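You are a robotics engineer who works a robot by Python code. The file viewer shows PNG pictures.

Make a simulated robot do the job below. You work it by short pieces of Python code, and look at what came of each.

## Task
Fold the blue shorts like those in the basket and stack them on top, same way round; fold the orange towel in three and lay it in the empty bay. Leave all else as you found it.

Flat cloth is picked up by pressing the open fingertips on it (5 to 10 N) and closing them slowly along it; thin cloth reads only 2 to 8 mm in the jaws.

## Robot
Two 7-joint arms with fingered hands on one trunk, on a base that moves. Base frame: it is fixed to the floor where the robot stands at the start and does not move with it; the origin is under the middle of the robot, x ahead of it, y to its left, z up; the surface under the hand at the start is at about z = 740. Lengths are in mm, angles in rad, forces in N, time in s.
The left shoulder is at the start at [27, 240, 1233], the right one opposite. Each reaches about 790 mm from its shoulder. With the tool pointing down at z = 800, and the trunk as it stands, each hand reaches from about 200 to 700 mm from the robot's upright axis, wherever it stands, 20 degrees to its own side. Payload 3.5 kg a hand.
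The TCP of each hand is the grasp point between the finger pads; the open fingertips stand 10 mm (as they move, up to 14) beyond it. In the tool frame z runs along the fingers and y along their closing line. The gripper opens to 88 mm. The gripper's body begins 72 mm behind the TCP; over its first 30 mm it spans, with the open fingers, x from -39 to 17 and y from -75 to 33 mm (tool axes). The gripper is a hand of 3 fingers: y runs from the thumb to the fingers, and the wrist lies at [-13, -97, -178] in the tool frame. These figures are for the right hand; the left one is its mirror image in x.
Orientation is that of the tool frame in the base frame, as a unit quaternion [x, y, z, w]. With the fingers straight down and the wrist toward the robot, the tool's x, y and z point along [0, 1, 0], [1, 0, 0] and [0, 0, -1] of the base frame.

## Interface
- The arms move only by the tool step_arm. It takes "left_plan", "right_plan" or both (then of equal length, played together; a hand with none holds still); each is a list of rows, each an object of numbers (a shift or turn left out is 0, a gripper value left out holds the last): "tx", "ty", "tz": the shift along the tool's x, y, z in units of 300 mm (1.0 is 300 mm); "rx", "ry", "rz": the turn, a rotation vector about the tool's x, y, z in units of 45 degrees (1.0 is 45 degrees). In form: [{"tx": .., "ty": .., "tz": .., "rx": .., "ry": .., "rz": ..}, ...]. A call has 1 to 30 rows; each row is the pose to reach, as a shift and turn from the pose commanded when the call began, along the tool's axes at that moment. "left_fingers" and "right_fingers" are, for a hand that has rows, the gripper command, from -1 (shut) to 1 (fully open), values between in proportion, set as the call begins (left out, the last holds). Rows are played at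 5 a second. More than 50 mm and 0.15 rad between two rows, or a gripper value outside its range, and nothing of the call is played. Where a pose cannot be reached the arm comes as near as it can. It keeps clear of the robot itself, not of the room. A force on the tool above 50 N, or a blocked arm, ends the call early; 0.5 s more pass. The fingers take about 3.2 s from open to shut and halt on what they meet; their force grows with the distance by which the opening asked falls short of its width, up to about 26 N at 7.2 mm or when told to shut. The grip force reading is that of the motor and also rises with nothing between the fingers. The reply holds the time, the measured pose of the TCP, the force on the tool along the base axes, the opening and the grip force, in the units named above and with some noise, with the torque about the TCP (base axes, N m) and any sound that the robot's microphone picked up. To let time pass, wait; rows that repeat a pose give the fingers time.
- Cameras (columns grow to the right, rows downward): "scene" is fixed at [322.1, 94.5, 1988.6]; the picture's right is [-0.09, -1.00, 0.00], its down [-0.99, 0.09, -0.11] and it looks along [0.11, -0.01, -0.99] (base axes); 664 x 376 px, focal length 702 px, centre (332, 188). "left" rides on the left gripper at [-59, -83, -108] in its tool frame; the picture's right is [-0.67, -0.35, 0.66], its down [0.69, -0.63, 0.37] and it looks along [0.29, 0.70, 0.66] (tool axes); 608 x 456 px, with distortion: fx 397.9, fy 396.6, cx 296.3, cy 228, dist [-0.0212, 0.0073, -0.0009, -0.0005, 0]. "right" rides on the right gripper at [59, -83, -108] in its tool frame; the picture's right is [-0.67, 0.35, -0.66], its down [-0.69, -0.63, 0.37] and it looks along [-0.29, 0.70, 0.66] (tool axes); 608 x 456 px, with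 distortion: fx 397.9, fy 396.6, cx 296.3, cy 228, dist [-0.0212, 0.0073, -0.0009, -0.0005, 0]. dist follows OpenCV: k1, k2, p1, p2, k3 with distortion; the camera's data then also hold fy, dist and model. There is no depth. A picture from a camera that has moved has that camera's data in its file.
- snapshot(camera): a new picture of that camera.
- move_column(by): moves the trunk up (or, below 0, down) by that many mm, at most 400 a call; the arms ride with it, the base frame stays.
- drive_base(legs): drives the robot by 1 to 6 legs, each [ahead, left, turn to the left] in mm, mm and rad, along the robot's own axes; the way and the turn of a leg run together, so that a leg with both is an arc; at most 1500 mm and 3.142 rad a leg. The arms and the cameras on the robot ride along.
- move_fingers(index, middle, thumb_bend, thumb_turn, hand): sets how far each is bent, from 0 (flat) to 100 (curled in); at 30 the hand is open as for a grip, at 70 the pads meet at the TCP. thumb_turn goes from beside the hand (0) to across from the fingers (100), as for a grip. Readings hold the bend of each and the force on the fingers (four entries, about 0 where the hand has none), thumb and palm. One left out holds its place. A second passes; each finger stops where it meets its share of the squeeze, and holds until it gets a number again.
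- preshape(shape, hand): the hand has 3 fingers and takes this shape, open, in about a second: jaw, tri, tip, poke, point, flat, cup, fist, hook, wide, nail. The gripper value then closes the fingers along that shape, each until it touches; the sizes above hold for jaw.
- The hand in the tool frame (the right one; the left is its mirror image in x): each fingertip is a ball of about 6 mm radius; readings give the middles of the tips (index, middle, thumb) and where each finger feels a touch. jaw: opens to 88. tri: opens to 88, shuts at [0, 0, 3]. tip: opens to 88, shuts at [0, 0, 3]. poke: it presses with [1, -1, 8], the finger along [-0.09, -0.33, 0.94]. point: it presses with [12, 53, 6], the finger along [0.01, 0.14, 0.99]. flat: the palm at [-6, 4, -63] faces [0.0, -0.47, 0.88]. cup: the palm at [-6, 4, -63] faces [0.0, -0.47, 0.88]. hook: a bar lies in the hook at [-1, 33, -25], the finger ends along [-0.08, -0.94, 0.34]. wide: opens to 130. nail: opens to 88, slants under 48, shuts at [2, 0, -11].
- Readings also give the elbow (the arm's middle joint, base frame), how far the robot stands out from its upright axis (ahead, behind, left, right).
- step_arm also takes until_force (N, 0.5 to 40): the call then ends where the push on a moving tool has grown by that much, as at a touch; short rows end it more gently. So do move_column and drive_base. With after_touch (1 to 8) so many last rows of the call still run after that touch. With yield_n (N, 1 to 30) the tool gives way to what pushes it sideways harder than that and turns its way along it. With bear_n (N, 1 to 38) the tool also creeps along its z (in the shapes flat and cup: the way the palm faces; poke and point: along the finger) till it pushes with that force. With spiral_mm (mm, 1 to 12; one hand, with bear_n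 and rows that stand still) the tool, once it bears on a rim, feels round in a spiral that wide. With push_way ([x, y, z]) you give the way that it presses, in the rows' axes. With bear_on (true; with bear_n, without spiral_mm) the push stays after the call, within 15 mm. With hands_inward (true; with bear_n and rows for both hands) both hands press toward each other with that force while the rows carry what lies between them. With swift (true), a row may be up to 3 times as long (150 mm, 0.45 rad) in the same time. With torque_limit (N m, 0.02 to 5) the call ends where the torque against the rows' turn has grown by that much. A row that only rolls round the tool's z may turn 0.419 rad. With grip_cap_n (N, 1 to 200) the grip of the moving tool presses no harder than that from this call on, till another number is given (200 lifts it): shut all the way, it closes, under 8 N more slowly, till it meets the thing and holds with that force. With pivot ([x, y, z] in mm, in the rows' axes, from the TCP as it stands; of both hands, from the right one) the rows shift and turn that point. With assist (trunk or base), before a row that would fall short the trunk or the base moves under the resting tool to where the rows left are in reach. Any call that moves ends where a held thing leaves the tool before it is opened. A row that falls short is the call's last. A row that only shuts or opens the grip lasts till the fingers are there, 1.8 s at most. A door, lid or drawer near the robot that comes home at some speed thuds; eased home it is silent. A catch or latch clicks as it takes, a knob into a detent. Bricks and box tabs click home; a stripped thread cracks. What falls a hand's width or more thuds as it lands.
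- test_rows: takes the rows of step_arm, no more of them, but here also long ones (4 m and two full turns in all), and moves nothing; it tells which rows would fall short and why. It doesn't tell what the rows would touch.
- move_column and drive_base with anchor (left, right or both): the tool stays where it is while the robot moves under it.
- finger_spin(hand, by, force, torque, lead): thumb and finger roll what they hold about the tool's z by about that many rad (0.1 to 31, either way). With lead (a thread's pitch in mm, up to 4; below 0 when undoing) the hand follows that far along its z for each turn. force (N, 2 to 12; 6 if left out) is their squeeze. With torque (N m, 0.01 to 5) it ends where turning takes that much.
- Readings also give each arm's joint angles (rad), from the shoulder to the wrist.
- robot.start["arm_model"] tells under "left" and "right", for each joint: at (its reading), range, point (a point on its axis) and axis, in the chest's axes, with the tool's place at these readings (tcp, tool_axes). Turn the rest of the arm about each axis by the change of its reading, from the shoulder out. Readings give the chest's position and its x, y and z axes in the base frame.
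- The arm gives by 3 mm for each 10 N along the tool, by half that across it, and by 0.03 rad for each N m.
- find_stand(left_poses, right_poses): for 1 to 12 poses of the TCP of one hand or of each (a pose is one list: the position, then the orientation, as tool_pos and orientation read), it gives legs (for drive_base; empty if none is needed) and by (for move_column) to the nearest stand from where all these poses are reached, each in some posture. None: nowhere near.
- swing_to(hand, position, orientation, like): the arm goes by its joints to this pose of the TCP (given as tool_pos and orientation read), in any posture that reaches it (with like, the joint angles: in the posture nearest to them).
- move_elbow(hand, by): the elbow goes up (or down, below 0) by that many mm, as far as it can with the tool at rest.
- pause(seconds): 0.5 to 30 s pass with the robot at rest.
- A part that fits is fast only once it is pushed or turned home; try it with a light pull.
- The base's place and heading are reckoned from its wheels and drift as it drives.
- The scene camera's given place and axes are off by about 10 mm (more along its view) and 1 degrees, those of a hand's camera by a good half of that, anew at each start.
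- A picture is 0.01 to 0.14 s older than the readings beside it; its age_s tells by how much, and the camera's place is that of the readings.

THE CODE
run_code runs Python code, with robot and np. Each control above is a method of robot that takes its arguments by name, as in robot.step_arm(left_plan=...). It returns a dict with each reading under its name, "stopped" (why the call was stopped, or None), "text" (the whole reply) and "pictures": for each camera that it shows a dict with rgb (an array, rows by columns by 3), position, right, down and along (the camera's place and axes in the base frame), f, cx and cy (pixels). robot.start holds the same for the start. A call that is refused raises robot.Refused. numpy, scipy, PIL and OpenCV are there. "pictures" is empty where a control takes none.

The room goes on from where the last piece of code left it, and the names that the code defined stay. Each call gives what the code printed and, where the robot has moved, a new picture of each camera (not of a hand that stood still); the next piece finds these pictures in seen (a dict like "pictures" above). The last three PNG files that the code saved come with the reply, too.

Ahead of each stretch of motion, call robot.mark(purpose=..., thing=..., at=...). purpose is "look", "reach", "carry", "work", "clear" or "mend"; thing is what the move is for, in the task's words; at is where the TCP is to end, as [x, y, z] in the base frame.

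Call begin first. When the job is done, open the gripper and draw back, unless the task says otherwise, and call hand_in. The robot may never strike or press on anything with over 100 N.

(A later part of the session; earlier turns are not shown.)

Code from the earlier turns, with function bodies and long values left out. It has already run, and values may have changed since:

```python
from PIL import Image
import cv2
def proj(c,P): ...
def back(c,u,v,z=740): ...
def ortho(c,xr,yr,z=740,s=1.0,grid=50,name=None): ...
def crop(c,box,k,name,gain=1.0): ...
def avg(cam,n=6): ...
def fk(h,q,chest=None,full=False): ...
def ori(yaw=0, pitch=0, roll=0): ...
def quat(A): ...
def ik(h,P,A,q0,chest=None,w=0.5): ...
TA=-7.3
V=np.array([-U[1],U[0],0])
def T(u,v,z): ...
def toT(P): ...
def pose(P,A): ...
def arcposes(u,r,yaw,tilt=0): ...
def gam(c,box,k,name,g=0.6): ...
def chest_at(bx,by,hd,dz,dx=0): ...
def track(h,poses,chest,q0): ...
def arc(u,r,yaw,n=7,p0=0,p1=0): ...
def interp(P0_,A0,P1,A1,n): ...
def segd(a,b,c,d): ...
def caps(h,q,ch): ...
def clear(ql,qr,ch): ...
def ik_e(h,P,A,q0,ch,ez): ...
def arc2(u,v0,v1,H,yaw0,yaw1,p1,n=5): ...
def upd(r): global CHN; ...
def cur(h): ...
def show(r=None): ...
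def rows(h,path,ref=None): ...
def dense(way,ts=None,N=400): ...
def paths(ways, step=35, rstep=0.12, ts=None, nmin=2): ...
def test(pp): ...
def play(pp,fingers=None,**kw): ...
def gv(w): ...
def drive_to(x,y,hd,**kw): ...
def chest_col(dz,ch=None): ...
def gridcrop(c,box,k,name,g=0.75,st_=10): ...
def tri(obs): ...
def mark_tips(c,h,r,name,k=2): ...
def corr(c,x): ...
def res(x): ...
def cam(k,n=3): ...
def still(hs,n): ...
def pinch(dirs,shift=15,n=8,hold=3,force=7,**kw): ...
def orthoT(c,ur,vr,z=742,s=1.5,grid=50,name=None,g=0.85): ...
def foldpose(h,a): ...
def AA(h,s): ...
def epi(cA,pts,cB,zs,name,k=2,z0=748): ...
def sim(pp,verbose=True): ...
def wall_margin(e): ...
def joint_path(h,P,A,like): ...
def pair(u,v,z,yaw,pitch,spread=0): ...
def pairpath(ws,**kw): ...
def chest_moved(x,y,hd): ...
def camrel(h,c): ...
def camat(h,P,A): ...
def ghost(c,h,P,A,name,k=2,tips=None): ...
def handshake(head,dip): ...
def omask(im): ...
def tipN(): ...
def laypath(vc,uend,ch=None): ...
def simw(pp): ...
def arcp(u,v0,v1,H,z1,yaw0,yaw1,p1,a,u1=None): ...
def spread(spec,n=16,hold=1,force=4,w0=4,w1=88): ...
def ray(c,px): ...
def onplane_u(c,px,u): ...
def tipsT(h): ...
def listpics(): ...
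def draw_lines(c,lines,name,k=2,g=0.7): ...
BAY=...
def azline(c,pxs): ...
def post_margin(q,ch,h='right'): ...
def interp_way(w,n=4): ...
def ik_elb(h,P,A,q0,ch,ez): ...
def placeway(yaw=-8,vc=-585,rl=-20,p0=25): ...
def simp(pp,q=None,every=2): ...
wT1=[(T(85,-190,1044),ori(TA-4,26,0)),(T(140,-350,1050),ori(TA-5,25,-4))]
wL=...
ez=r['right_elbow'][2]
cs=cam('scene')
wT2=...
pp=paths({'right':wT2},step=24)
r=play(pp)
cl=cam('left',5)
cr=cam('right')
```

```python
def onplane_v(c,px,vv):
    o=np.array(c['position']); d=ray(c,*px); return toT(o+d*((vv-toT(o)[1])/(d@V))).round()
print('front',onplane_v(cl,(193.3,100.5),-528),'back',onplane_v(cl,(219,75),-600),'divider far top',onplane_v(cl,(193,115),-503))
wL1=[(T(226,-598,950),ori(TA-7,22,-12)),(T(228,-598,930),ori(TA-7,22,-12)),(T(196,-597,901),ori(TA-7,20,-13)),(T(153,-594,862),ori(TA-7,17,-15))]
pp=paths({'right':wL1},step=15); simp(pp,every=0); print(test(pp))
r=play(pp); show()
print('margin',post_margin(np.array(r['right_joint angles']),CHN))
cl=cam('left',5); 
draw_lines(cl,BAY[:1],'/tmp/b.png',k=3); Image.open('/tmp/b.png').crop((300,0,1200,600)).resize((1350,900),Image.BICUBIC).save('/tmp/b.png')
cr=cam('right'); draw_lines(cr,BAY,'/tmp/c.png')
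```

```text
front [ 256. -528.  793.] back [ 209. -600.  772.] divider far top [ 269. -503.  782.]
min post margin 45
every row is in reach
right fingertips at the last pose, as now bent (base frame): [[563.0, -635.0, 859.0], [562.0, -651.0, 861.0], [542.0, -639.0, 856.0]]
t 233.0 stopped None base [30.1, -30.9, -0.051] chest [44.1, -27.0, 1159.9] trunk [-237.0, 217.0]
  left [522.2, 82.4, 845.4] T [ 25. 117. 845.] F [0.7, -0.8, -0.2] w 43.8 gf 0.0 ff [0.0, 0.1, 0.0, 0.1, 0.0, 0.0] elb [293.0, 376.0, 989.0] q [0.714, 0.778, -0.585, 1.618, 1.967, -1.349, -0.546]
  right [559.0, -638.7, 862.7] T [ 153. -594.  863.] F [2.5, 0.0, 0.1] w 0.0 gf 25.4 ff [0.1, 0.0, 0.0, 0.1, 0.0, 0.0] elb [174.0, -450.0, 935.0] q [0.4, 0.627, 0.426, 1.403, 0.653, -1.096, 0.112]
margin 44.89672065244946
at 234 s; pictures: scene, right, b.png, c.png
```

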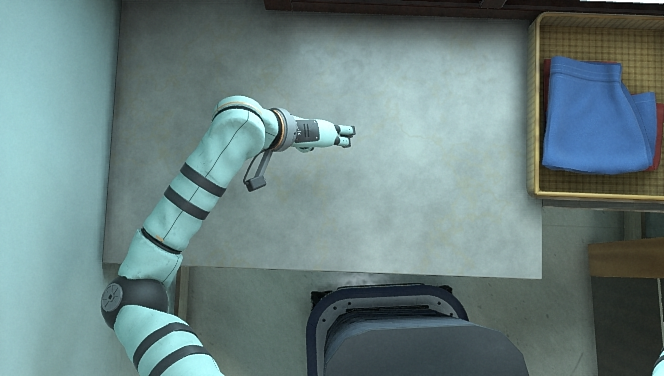

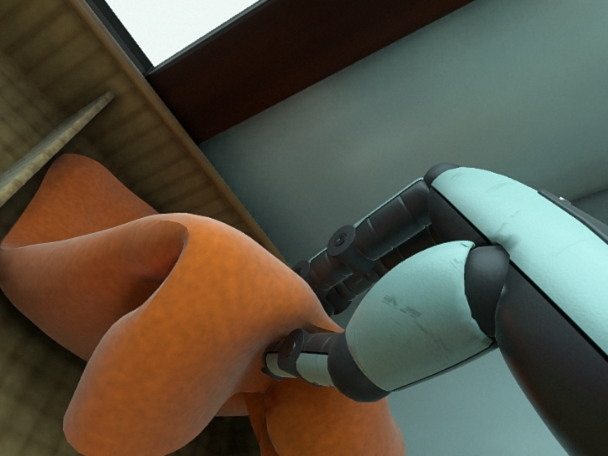

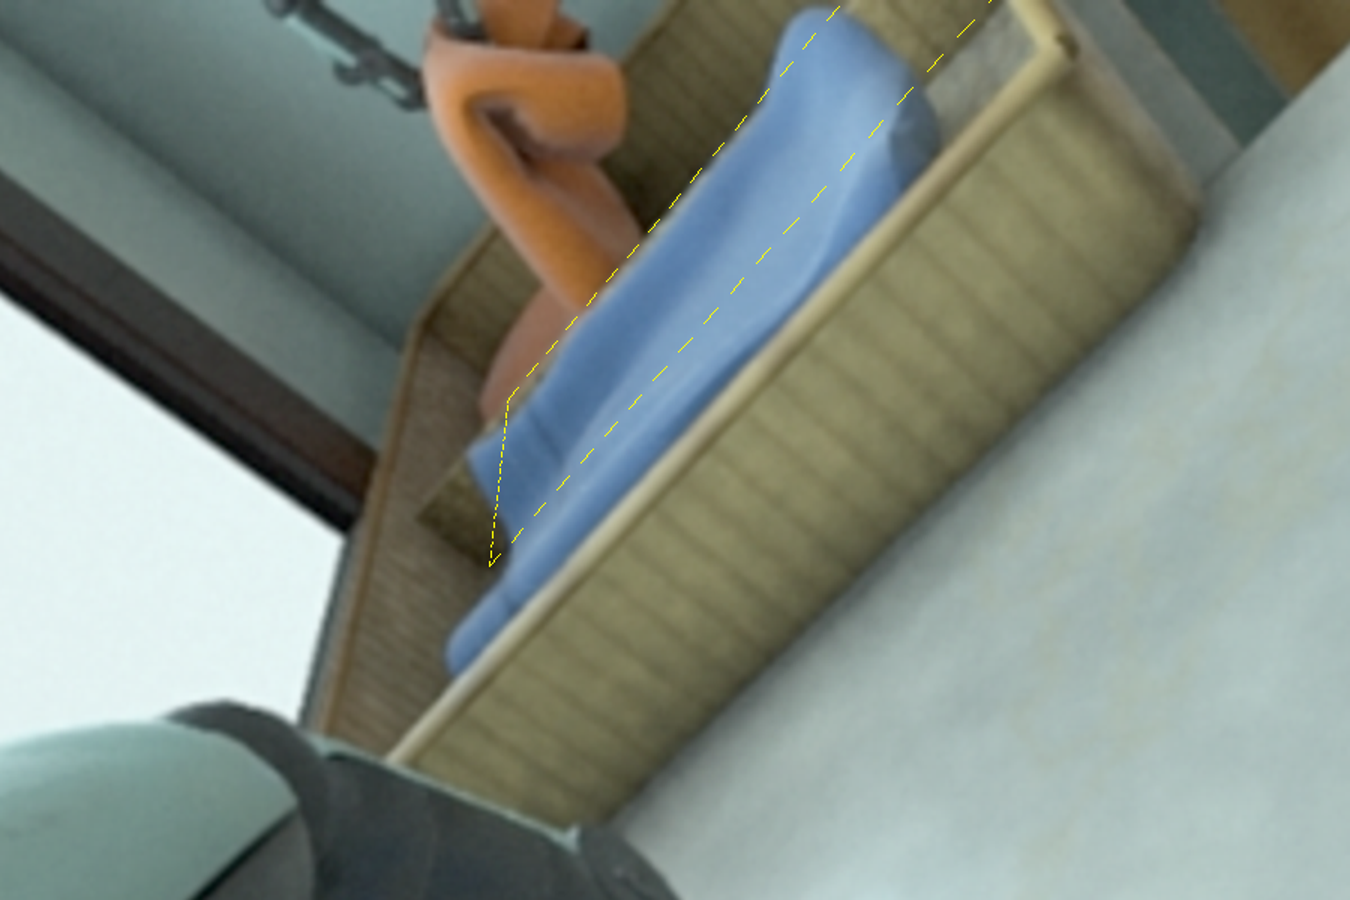

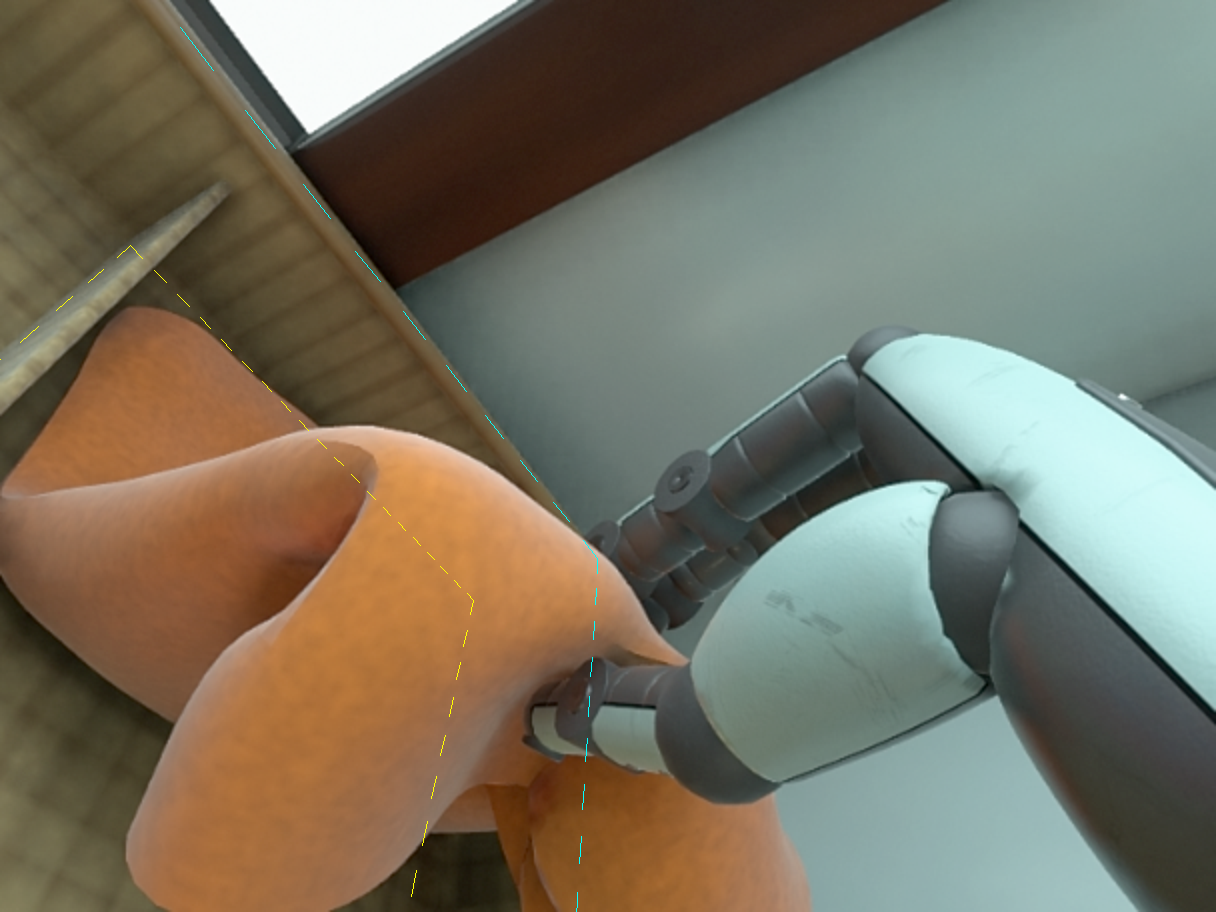

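```python
for z in (760,775): print(z,[toT(back(cr,*px,z)).round() for px in [(65,154),(100,163),(155,211),(1,246)]])
wL2=[(T(118,-592,828),ori(TA-7,10,-14)),(T(88,-591,802),ori(TA-7,2,-13)),(T(88,-591,776),ori(TA-7,0,-12))]
pp=paths({'right':wL2},step=13); q=simp(pp,every=0); print(test(pp))
simp({'right':[(T(u,-591,769),ori(TA-7,0,-12)) for u in (80,60,50,40)]},q,every=1)
```

```text
760 [array([ 237., -517.,  760.]), array([ 252., -533.,  760.]), array([ 258., -577.,  760.]), array([ 172., -524.,  760.])]
775 [array([ 220., -514.,  775.]), array([ 234., -529.,  775.]), array([ 239., -569.,  775.]), array([ 161., -521.,  775.])]
min post margin 29
every row is in reach
right fingertips at the last pose, as now bent (base frame): [[498.0, -623.0, 772.0], [497.0, -639.0, 772.0], [476.0, -628.0, 774.0]]
0 [  80. -591.  769.] elb [-282. -456.  921.] m 26 [ 0.3  0.6  0.4  1.3  0.8 -1.3  0.1] 0.0
1 [  60. -591.  769.] elb [-302. -457.  915.] m 20 [ 0.2  0.6  0.4  1.4  0.8 -1.3  0.1] 0.0
2 [  50. -591.  769.] elb [-311. -457.  913.] m 16 [ 0.2  0.6  0.4  1.5  0.8 -1.3  0.1] 0.0
3 [  40. -591.  769.] elb [-321. -458.  911.] m 10 [ 0.2  0.6  0.5  1.5  0.8 -1.3  0.1] 0.0
min post margin 10
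at 234 s; pictures: scene
```

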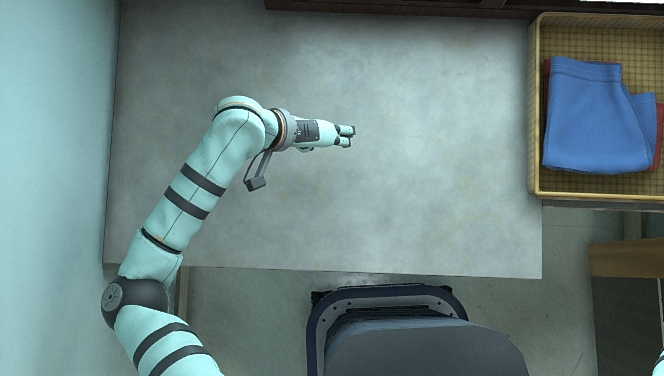

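```python
wL2=[(T(118,-591,828),ori(TA-7,10,-15)),(T(89,-589,803),ori(TA-7,3,-15)),(T(90,-589,778),ori(TA-7,0,-15))]
pp=paths({'right':wL2},step=13); q=simp(pp,every=0)
r=play(pp); show()
print('margin',post_margin(np.array(r['right_joint angles']),CHN))
cl=cam('left',5); 
draw_lines(cl,BAY[:1],'/tmp/b.png',k=3); Image.open('/tmp/b.png').crop((300,0,1200,600)).resize((1350,900),Image.BICUBIC).save('/tmp/b.png')
cr=cam('right'); draw_lines(cr,BAY,'/tmp/c.png')
```

```text
min post margin 35
t 235.9 stopped None base [30.1, -30.9, -0.051] chest [44.0, -26.8, 1159.9] trunk [-237.0, 217.0]
  left [522.3, 82.5, 845.4] T [ 25. 117. 845.] F [0.7, -0.7, -0.2] w 43.8 gf 0.0 ff [0.0, 0.0, 0.0, 0.0, 0.0, 0.0] elb [293.0, 376.0, 989.0] q [0.716, 0.778, -0.585, 1.618, 1.967, -1.349, -0.548]
  right [497.1, -626.1, 778.7] T [  90. -589.  779.] F [-0.4, 0.6, 0.5] w 0.0 gf 26.0 ff [0.1, 0.0, 0.1, 0.0, 0.0, 0.0] elb [152.0, -445.0, 923.0] q [0.319, 0.602, 0.389, 1.365, 0.709, -1.292, 0.145]
margin 38.64588827555944
at 236 s; pictures: scene, right, b.png, c.png
```

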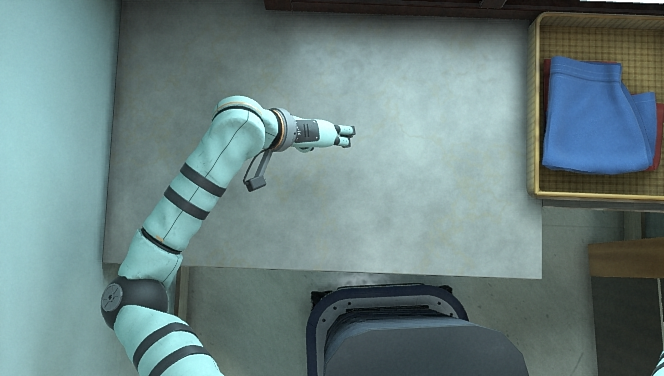

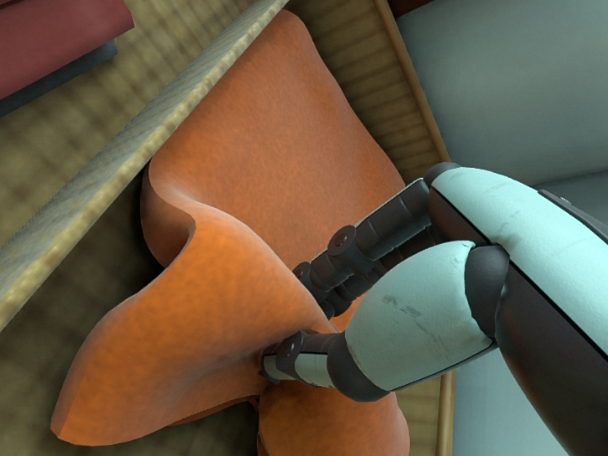

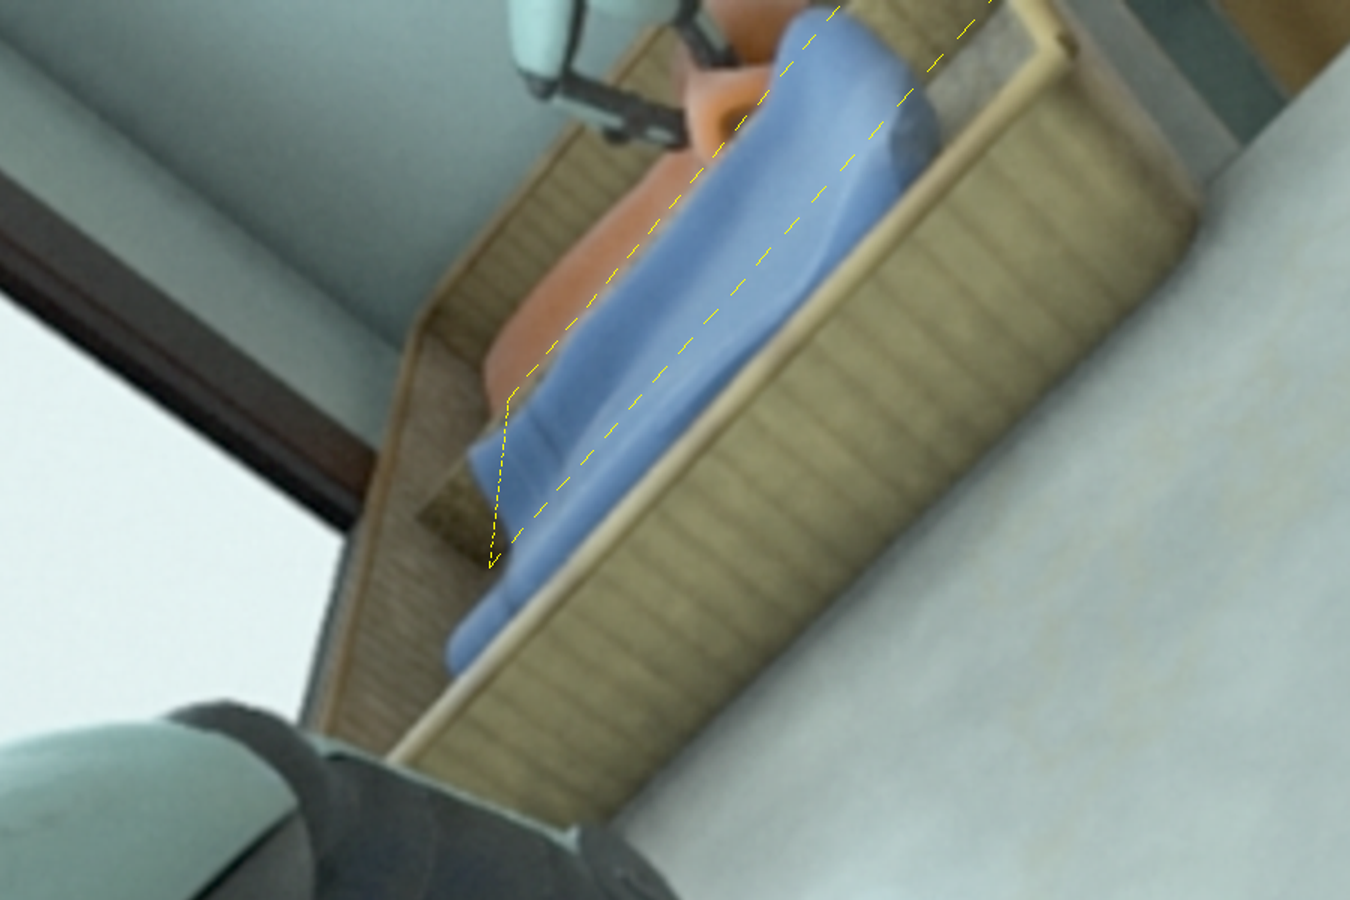

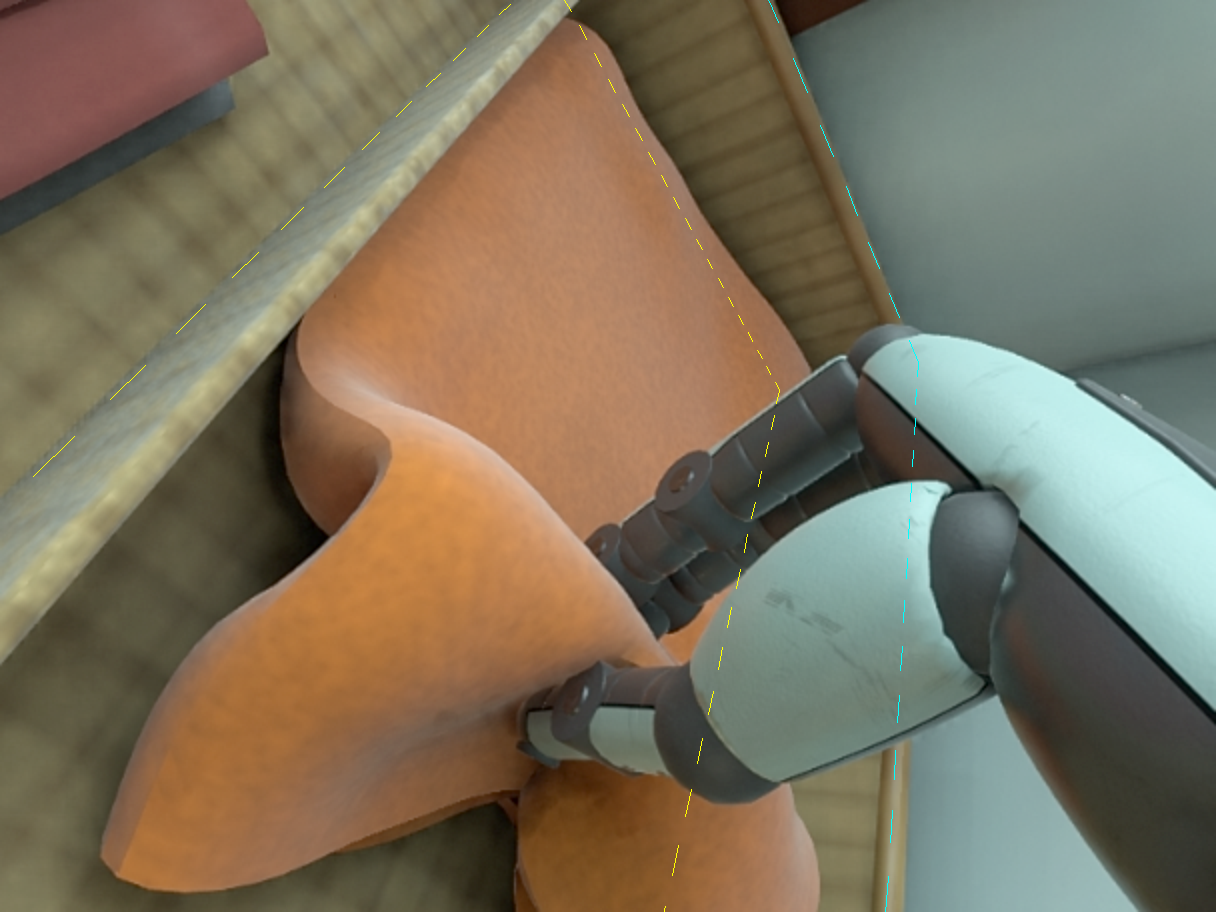

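```python
robot.mark(purpose='clear',thing='folded orange towel, spread and let go',at=[float(x) for x in T(46,-590,769)])
r=play(still(('right',),4),bear_n=4); show()
P0,A0=cur('right'); t0=toT(P0); print(t0, tipsT('right'))
n=13; o=[]
for i in range(n+1):
    s=min(1,(i+1)/n)
    o.append((T(t0[0]+(46-t0[0])*s,t0[1]+2*s,t0[2]+0.5*s),ori(TA-7,0,-15-4*s)))
simp({'right':o},every=0)
```

```text
t 237.1 stopped None base [30.1, -30.9, -0.051] chest [43.9, -26.6, 1159.9] trunk [-237.0, 217.0]
  left [522.2, 82.6, 845.4] T [ 25. 117. 845.] F [0.7, -0.7, -0.1] w 43.8 gf 0.1 ff [0.1, 0.1, 0.0, 0.0, 0.0, 0.0] elb [293.0, 376.0, 989.0] q [0.716, 0.777, -0.585, 1.618, 1.967, -1.349, -0.548]
  right [496.6, -626.6, 776.7] T [  89. -590.  777.] F [1.9, 1.4, 3.2] w 0.0 gf 25.4 ff [0.0, 0.1, 0.0, 0.0, 0.1, 0.0] elb [152.0, -445.0, 923.0] q [0.318, 0.602, 0.387, 1.36, 0.707, -1.283, 0.14]
[  89.43 -589.51  776.7 ] [array([  89.3, -584.9,  773.6]), array([  91.5, -600.2,  773.8]), array([  69.2, -590.8,  775.2])]
min post margin 36
at 237 s; pictures: scene
```

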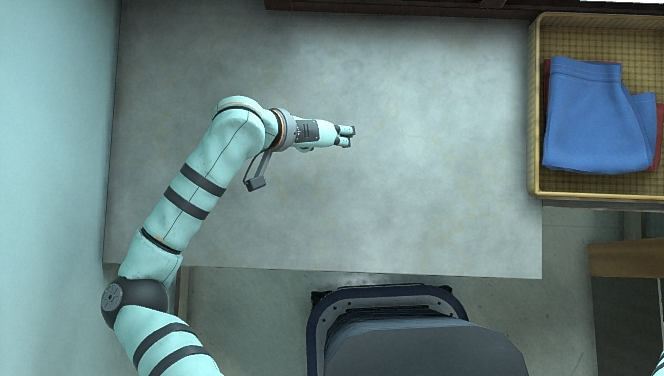

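```python
o=[]
for i in range(n+1):
    s=min(1,(i+1)/n)
    o.append((T(t0[0]+(46-t0[0])*s,t0[1]+2*s,t0[2]+(772-t0[2])*min(1,2*s)),ori(TA-7,0,-15-4*s)))
r=play({'right':o},fingers={'right':gv(72)}); show(); print(tipsT('right'))
print('margin',post_margin(np.array(r['right_joint angles']),CHN))
cl=cam('left',5); 
draw_lines(cl,BAY[:1],'/tmp/b.png',k=3); Image.open('/tmp/b.png').crop((300,0,1200,600)).resize((1350,900),Image.BICUBIC).save('/tmp/b.png')
cr=cam('right'); draw_lines(cr,BAY,'/tmp/c.png')
```

```text
t 240.0 stopped None base [30.1, -30.9, -0.051] chest [43.8, -26.8, 1159.9] trunk [-237.0, 217.0]
  left [522.2, 82.5, 845.4] T [ 25. 117. 845.] F [0.6, -0.6, -0.3] w 43.8 gf 0.0 ff [0.0, 0.1, 0.1, 0.1, 0.0, 0.0] elb [293.0, 376.0, 989.0] q [0.716, 0.777, -0.585, 1.616, 1.967, -1.349, -0.548]
  right [454.3, -619.2, 771.6] T [  47. -588.  772.] F [1.9, -0.6, 0.4] w 70.4 gf 0.0 ff [0.0, 0.0, 0.0, 0.0, 0.0, 0.0] elb [107.0, -438.0, 908.0] q [0.169, 0.565, 0.398, 1.546, 0.661, -1.304, 0.171]
[array([  88.9, -588.8,  767. ]), array([  87. , -602.1,  770.4]), array([   4.2, -584.3,  770. ])]
margin 34.01427806124546
at 240 s; pictures: scene, right, b.png, c.png
```

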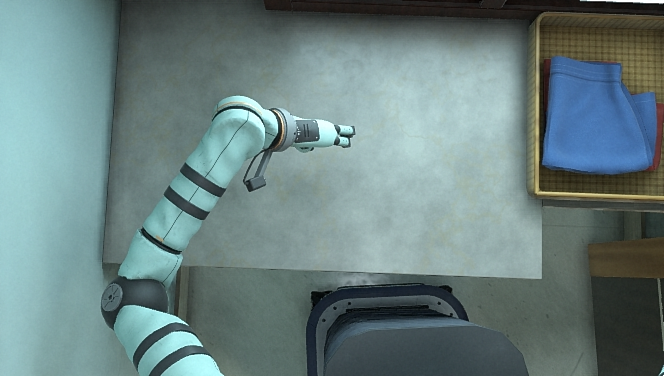

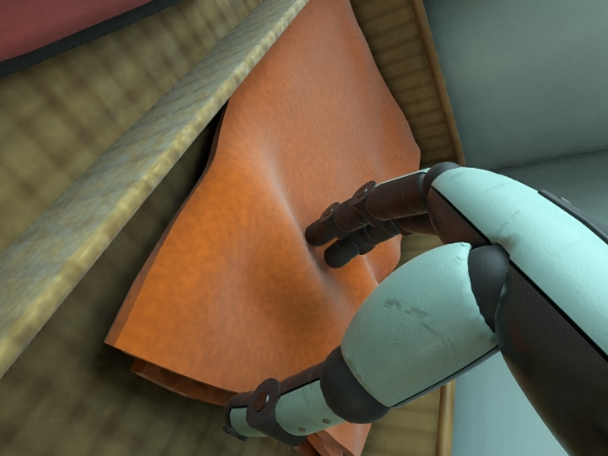

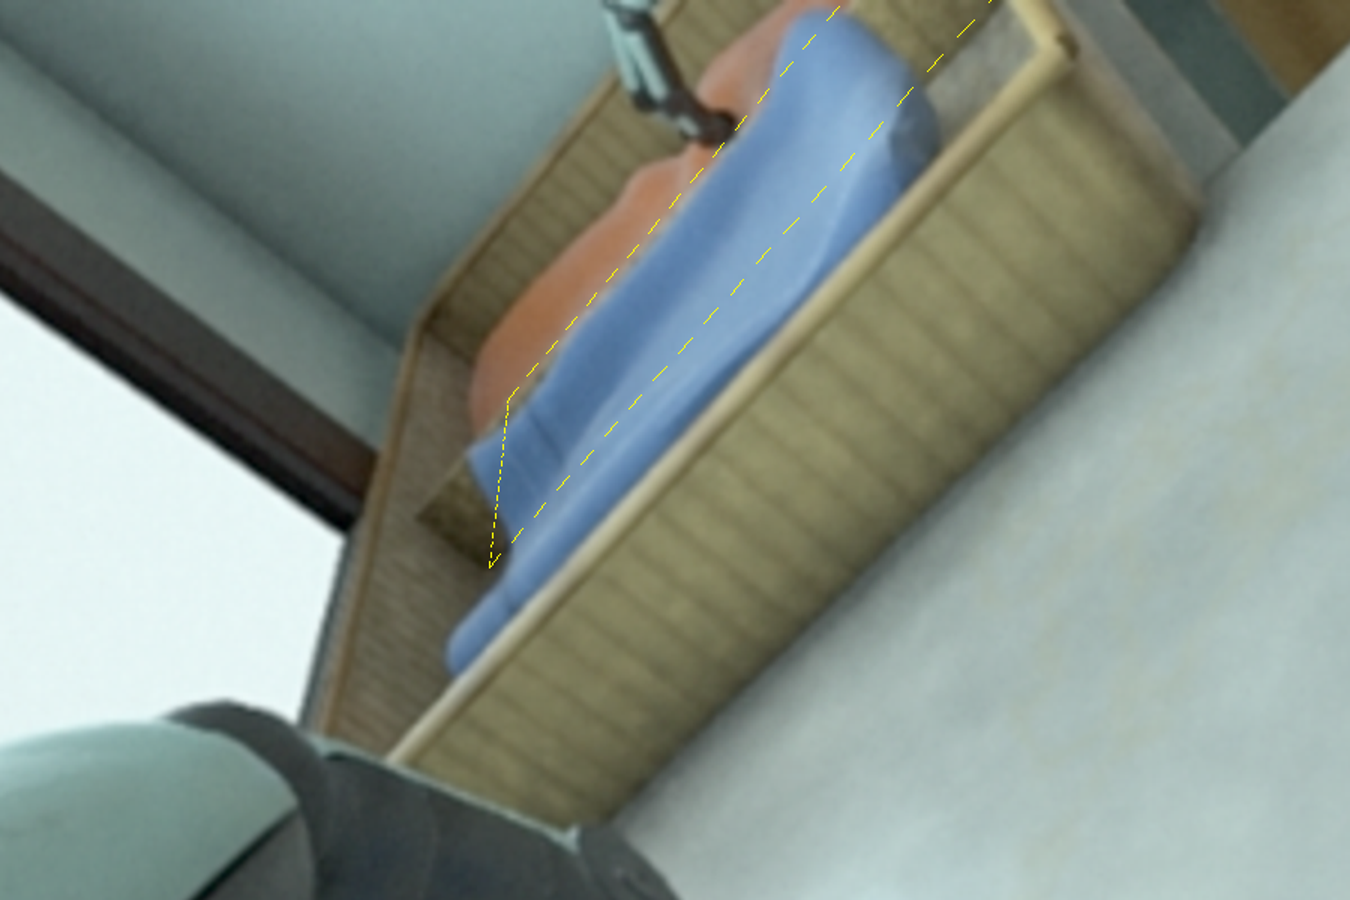

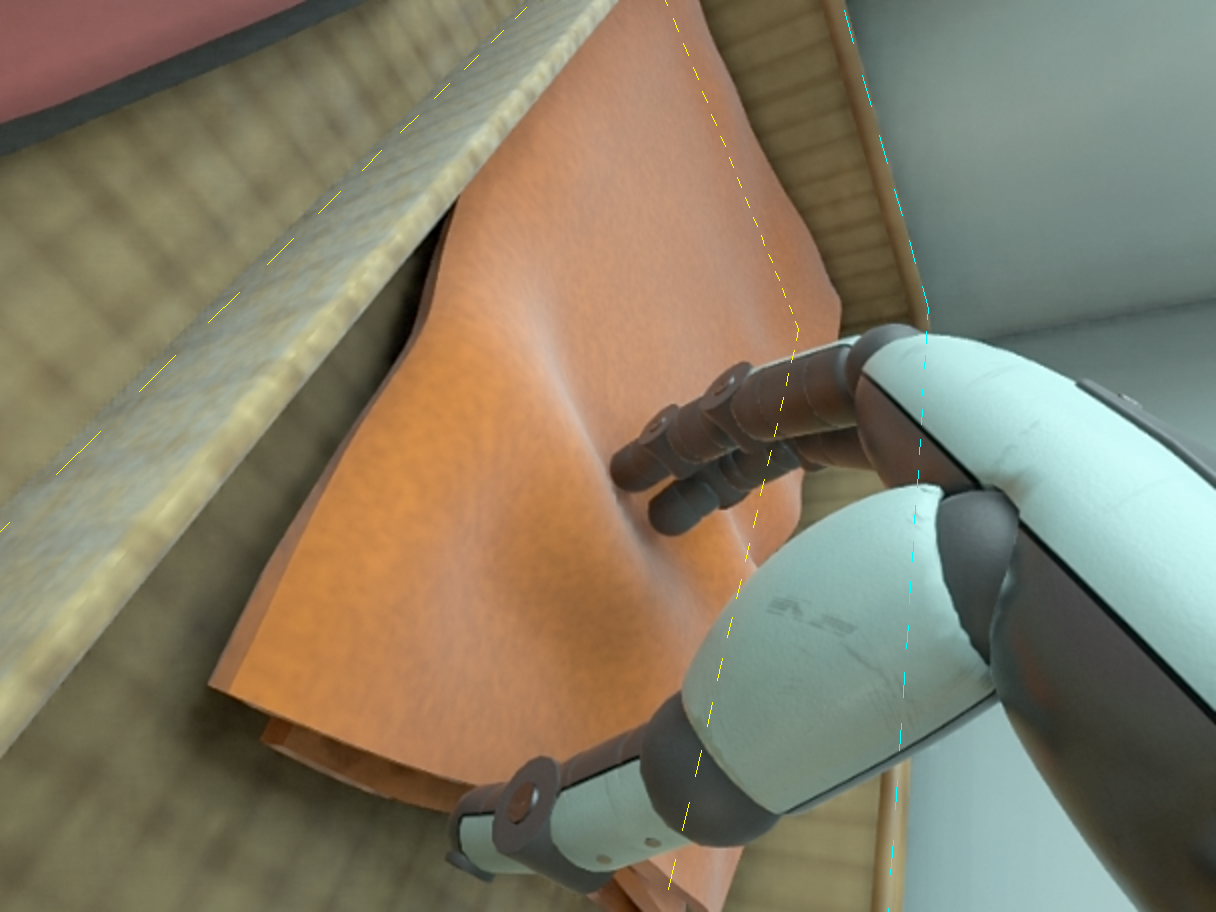

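```python
for px in [(256,18),(259,13),(268,5),(242,38),(206,82)]:
    print(px,[onplane_v(cl,px,vv) for vv in(-560,-620,-670)])
for z in (755,770): print(z,[toT(back(cr,*px,z)).round() for px in [(105,342),(132,371),(224,404),(228,104),(205,172),(420,150),(400,260),(360,454),(350,0)]])
gridcrop(cl,(180,0,330,130),8,'/tmp/b.png',g=0.7)
from matplotlib.path import Path as MP
```

```text
(256, 18) [array([  73., -560.,  794.]), array([  83., -620.,  783.]), array([  91., -670.,  773.])]
(259, 13) [array([  63., -560.,  795.]), array([  73., -620.,  784.]), array([  80., -670.,  775.])]
(268, 5) [array([  43., -560.,  792.]), array([  51., -620.,  781.]), array([  57., -670.,  771.])]
(242, 38) [array([ 115., -560.,  791.]), array([ 128., -620.,  779.]), array([ 140., -670.,  769.])]
(206, 82) [array([ 223., -560.,  790.]), array([ 245., -620.,  779.]), array([ 263., -670.,  769.])]
755 [array([   2., -536.,  755.]), array([   0., -548.,  755.]), array([   8., -587.,  755.]), array([  99., -522.,  755.]), array([  67., -531.,  755.]), array([ 318., -706.,  755.]), array([ 173., -706.,  755.]), array([  31., -701.,  755.]), array([ 281., -544.,  755.])]
770 [array([  -2., -528.,  770.]), array([  -4., -538.,  770.]), array([   3., -571.,  770.]), array([  80., -516.,  770.]), array([  53., -524.,  770.]), array([ 266., -672.,  770.]), array([ 143., -672.,  770.]), array([  23., -668.,  770.]), array([ 235., -535.,  770.])]
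Traceback (most recent call last):
  File "code134", line 5, in <module>
    from matplotlib.path import Path as MP
ModuleNotFoundError: No module named 'matplotlib'
at 240 s; pictures: b.png
```

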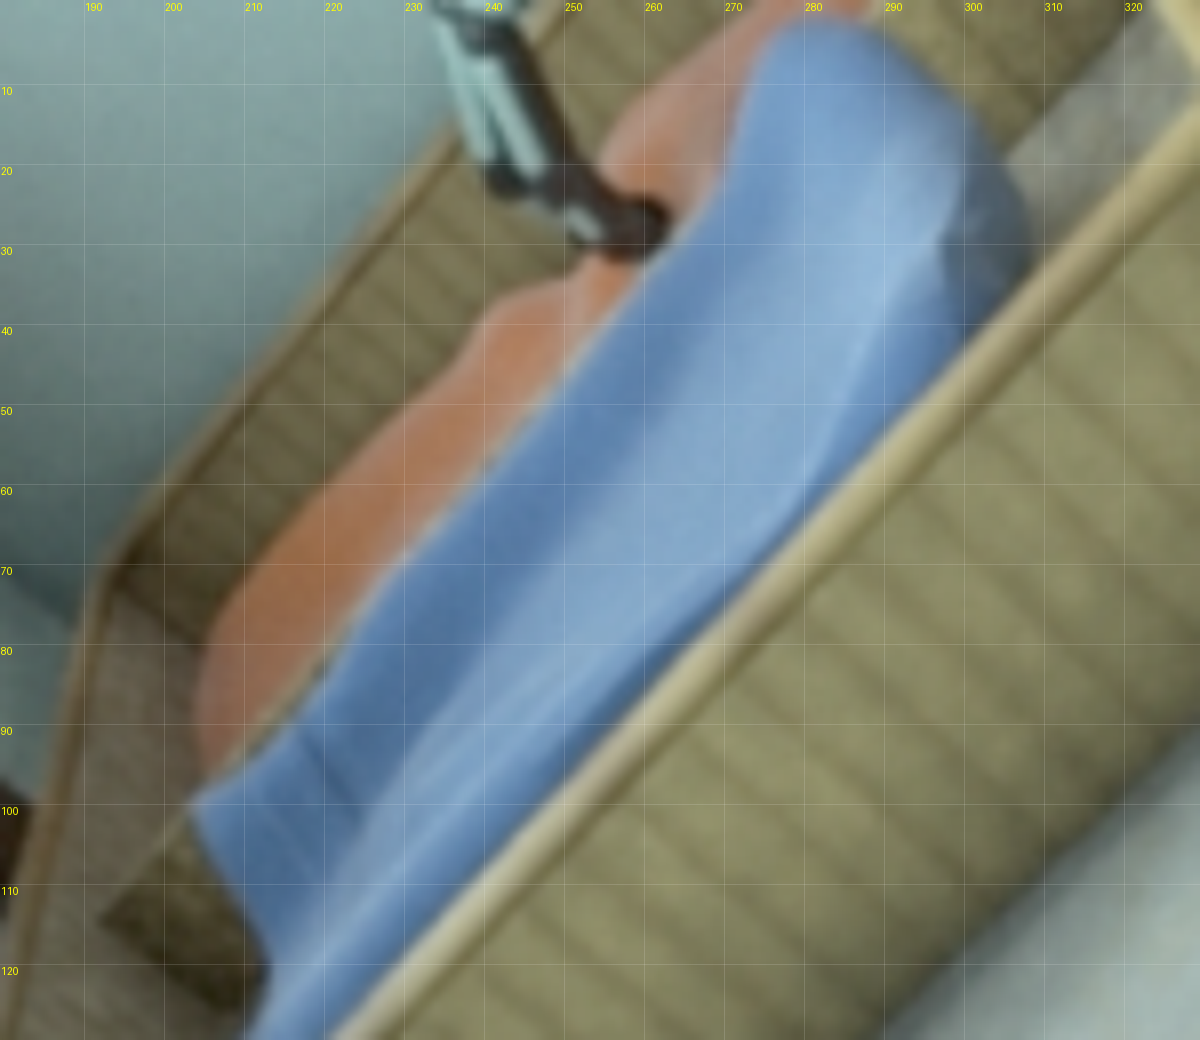

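```python
mask=np.zeros((456,608),np.uint8)
cv2.fillPoly(mask,[np.array([(302,230),(360,180),(445,160),(608,240),(608,456),(300,456),(222,432),(225,395),(325,360),(370,290),(325,270)],np.int32)],1)
G=np.array([T(u,v,768) for u in np.linspace(0,262,9) for v in np.linspace(-520,-672,6)])
res=[]
for u in (-20,20,60,100):
  for v in (-380,-430,-480):
    for z in (900,950,1000):
      for yaw in (-30,-50,-70):
        for p in (-10,0,10):
            P,A=T(u,v,z),ori(TA+yaw,p,0); c=camat('right',P,A); q=proj(c,G)
            ok=np.isfinite(q).all(1)&(q[:,0]>5)&(q[:,0]<603)&(q[:,1]>5)&(q[:,1]<451)
            qq=np.nan_to_num(q).astype(int); vis=[ok[i] and not mask[qq[i,1],qq[i,0]] for i in range(len(G))]
            res.append((round(np.mean(vis),2),u,v,z,yaw,p))
res.sort(key=lambda x:(-x[0],x[3],-x[4])); print(res[:25])
```

```text
[(np.float64(1.0), -20, -480, 900, -50, 10), (np.float64(1.0), 20, -480, 900, -50, 10), (np.float64(1.0), -20, -430, 900, -70, 10), (np.float64(1.0), 20, -430, 900, -70, 10), (np.float64(1.0), -20, -380, 950, -50, 10), (np.float64(1.0), -20, -430, 950, -50, 10), (np.float64(1.0), -20, -480, 950, -50, 0), (np.float64(1.0), -20, -480, 950, -50, 10), (np.float64(1.0), 20, -430, 950, -50, 10), (np.float64(1.0), 20, -480, 950, -50, 0), (np.float64(1.0), 20, -480, 950, -50, 10), (np.float64(1.0), -20, -380, 950, -70, 0), (np.float64(1.0), -20, -380, 950, -70, 10), (np.float64(1.0), -20, -430, 950, -70, 0), (np.float64(1.0), 20, -380, 950, -70, 10), (np.float64(1.0), 20, -430, 950, -70, 10), (np.float64(1.0), 60, -380, 950, -70, 10), (np.float64(1.0), 60, -480, 950, -70, 0), (np.float64(1.0), -20, -480, 1000, -30, 0), (np.float64(1.0), -20, -380, 1000, -50, 10), (np.float64(1.0), -20, -430, 1000, -50, 0), (np.float64(1.0), -20, -430, 1000, -50, 10), (np.float64(1.0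), -20, -480, 1000, -50, -10), (np.float64(1.0), -20, -480, 1000, -50, 0), (np.float64(1.0), -20, -480, 1000, -50, 10)]
at 240 s; pictures: none, as the robot has not moved
```

```python
wO=[(T(48,-586,815),ori(TA-8,1,-19)),(T(44,-550,880),ori(TA-22,5,-12)),(T(20,-460,950),ori(TA-50,10,0))]
pp=paths({'right':wO},step=22,rstep=0.1); simp(pp,every=2); simw(pp); print(test(pp))
```

```text
0 [  47. -587.  782.] elb [-317. -453.  909.] m 36 [ 0.2  0.6  0.4  1.6  0.7 -1.3  0.2] 0.0
2 [  48. -584.  825.] elb [-311. -454.  911.] m 41 [ 0.2  0.6  0.5  1.7  0.7 -1.5  0.3] 0.0
4 [  46. -564.  863.] elb [-298. -436.  904.] m 61 [ 0.3  0.5  0.5  1.8  0.7 -1.7  0.5] 0.0
6 [  42. -536.  896.] elb [-279. -406.  894.] m 92 [ 0.3  0.4  0.5  1.9  0.6 -1.9  0.7] 0.0
8 [  34. -505.  925.] elb [-258. -366.  887.] m 116 [ 0.4  0.3  0.5  2.1  0.5 -2.1  0.9] 0.0
10 [  23. -469.  946.] elb [-242. -320.  885.] m 140 [ 0.5  0.1  0.5  2.2  0.4 -2.2  1. ] 0.0
11 [  20. -460.  950.] elb [-240. -308.  885.] m 147 [ 0.5  0.1  0.5  2.2  0.3 -2.2  1.1] 0.0
min post margin 36
rows 12 wall [68. 68. 68.] door [122. 120. 256.] arms 363 ikerr 0.0 
  end [ 0.7  0.8 -0.6  1.6  2.  -1.3 -0.5] [294. 375. 989.] [ 0.5  0.1  0.5  2.2  0.3 -2.2  1.1] [ 206. -306.  885.]
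every row is in reach
right fingertips at the last pose, as now bent (base frame): [[471.0, -522.0, 954.0], [459.0, -529.0, 953.0], [422.0, -454.0, 940.0]]
at 240 s; pictures: scene
```

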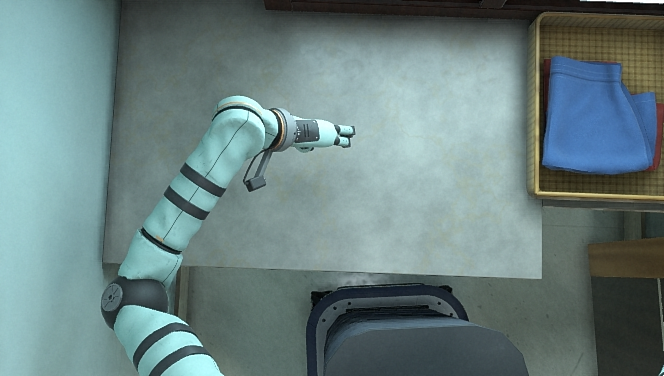

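```python
wO=[(T(48,-586,815),ori(TA-8,1,-19)),(T(44,-550,875),ori(TA-22,7,-12)),(T(15,-468,930),ori(TA-48,14,0))]
pp=paths({'right':wO},step=22,rstep=0.1); simp(pp,every=0)
robot.mark(purpose='clear',thing='folded orange towel',at=[float(x) for x in wO[-1][0]])
r=play(pp,fingers={'right':1}); show()
print('margin',post_margin(np.array(r['right_joint angles']),CHN))
cr=cam('right',5); Image.fromarray(((cr['rgb']/255.)**0.8*255).astype(np.uint8)).resize((1216,912),Image.BICUBIC).save('/tmp/c.png')
orthoT(cr,(-80,320),(-740,-420),z=768,s=2.5,name='/tmp/a.png')
```

```text
min post margin 36
t 242.8 stopped None base [30.1, -30.9, -0.051] chest [43.7, -26.1, 1160.8] trunk [-237.0, 217.0]
  left [522.3, 83.0, 845.1] T [ 25. 118. 845.] F [0.8, -1.2, 0.0] w 43.8 gf 0.0 ff [0.0, 0.0, 0.1, 0.1, 0.0, 0.0] elb [292.0, 376.0, 989.0] q [0.714, 0.775, -0.586, 1.613, 1.967, -1.349, -0.552]
  right [438.1, -496.0, 929.6] T [  15. -467.  930.] F [0.5, -2.6, -0.2] w 80.4 gf 0.0 ff [0.0, 0.1, 0.0, 0.0, 0.0, 0.0] elb [156.0, -333.0, 873.0] q [0.321, 0.188, 0.41, 2.239, 0.346, -2.093, 1.127]
margin 139.004871408539
at 243 s; pictures: scene, right, c.png, a.png
```

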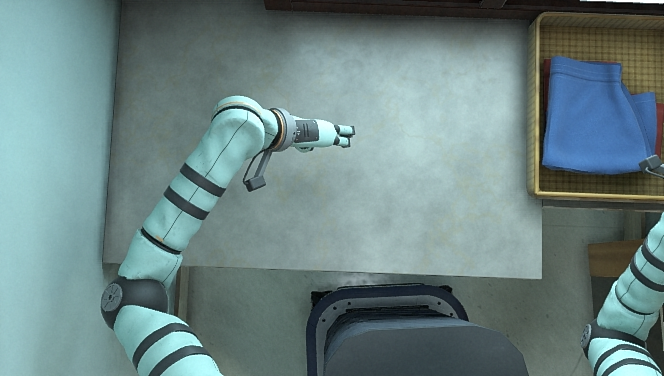

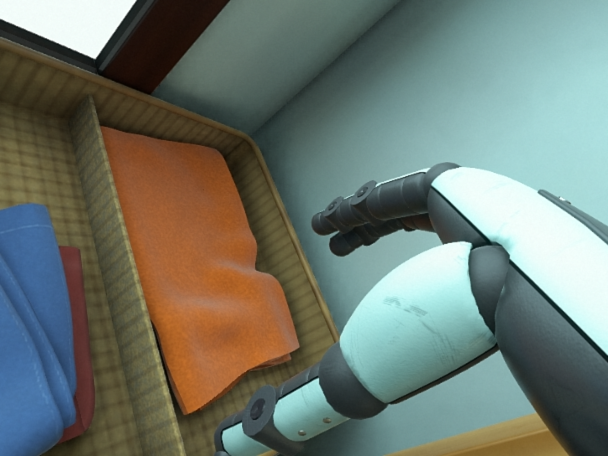

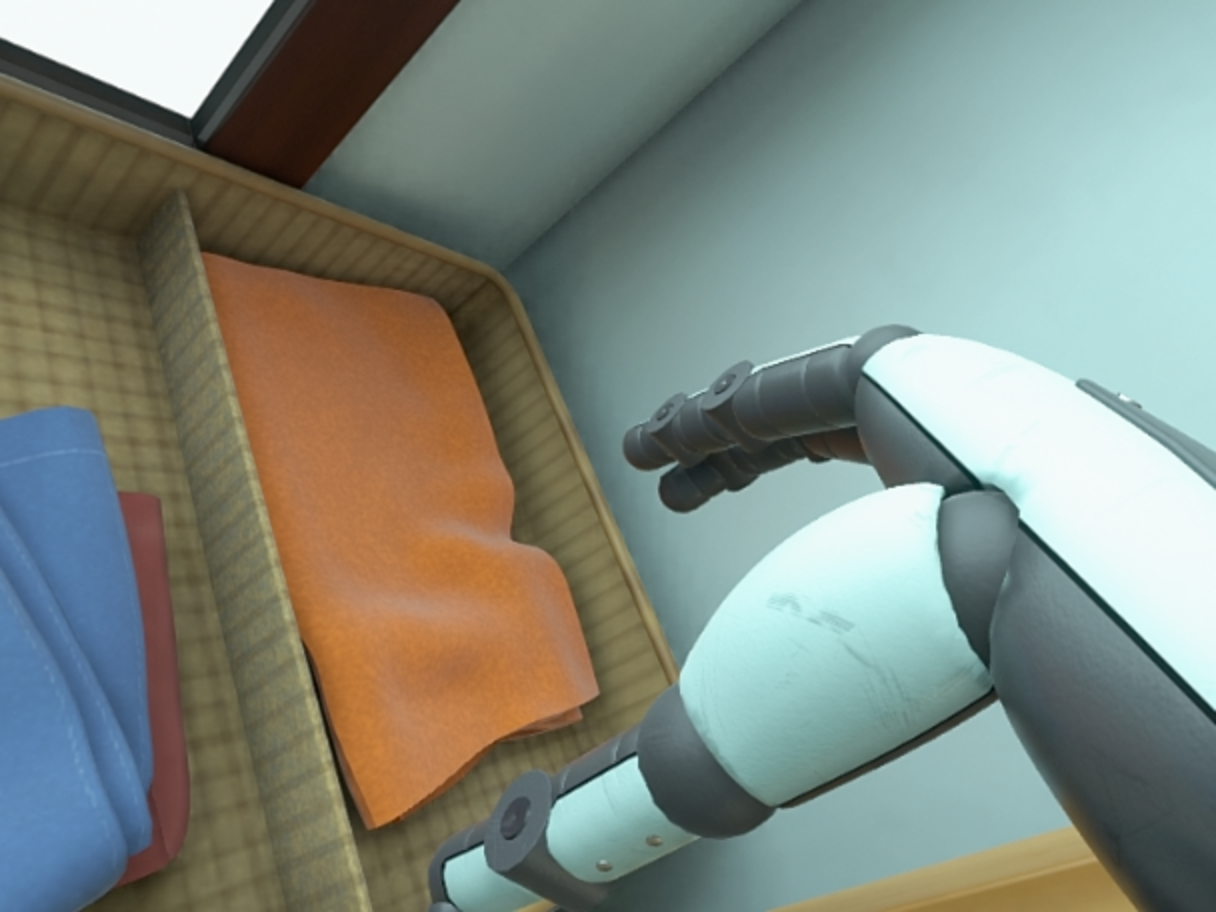

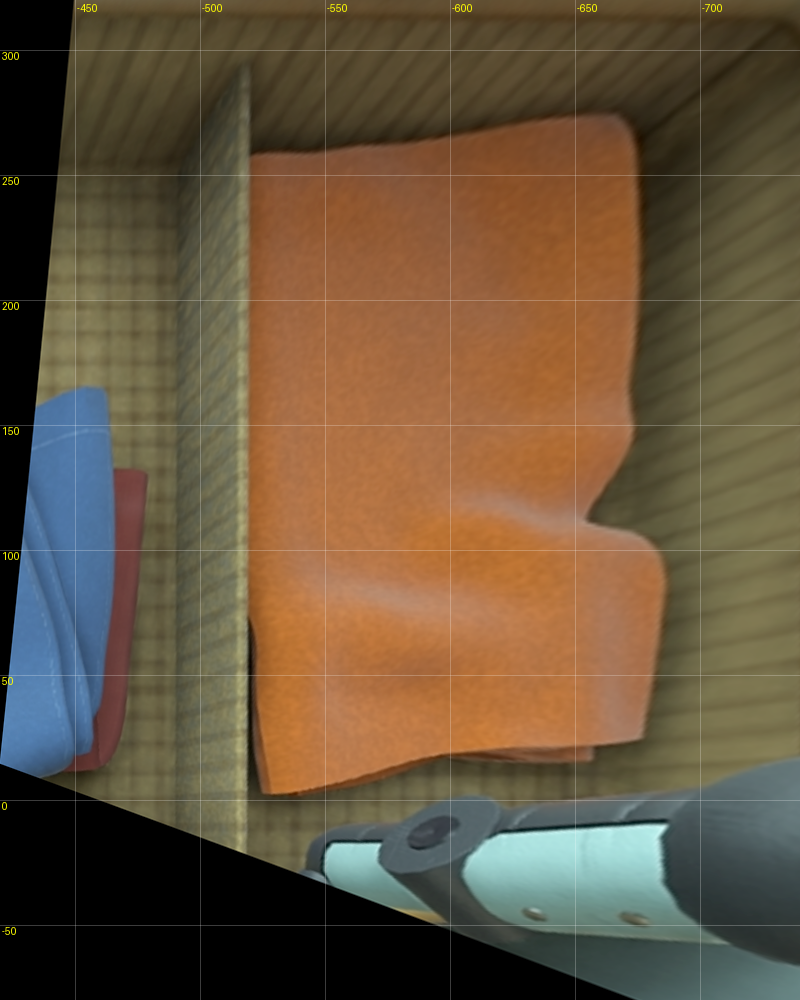

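```python
robot.mark(purpose='clear',thing='hands open and clear',at=[float(x) for x in cur('left')[0]])
r=play(still(('left',),1),fingers={'left':1}); show()
cs=cam('scene',5); gridcrop(cs,(510,0,664,215),5,'/tmp/a.png',g=0.8,st_=50)
cr=cam('right',5); Image.fromarray(((cr['rgb']/255.)**0.8*255).astype(np.uint8)).resize((1216,912),Image.BICUBIC).save('/tmp/c.png')
print(r.get('stops so far'), r['text'][-300:])
```

```text
t 244.3 stopped None base [30.1, -30.9, -0.051] chest [43.7, -26.1, 1160.8] trunk [-237.0, 217.0]
  left [522.3, 83.0, 845.3] T [ 25. 118. 845.] F [0.7, -0.9, 0.0] w 81.8 gf 0.0 ff [0.0, 0.1, 0.0, 0.1, 0.0, 0.0] elb [292.0, 376.0, 989.0] q [0.714, 0.775, -0.586, 1.614, 1.967, -1.349, -0.55]
  right [438.0, -495.8, 929.6] T [  15. -467.  930.] F [0.5, -1.9, -0.7] w 80.4 gf 0.0 ff [0.0, 0.1, 0.1, 0.0, 0.0, 0.1] elb [156.0, -333.0, 873.0] q [0.319, 0.187, 0.41, 2.241, 0.344, -2.093, 1.127]
2 z of: [3.665, -2.793]
trunk travel left (down, up): [-237.0, 217.0]
robot x, y, heading: [30.1, -30.9, -0.051]
stands out: [540.0, 260.0, 490.0, 510.0]
chest position: [43.7, -26.1, 1160.8]
chest axes: [[0.9905, -0.0495, -0.1281], [0.0499, 0.9988, -0.0001], [0.1279, -0.0063, 0.9918]]
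stops so far: 2
at 245 s; pictures: scene, left, a.png, c.png
```

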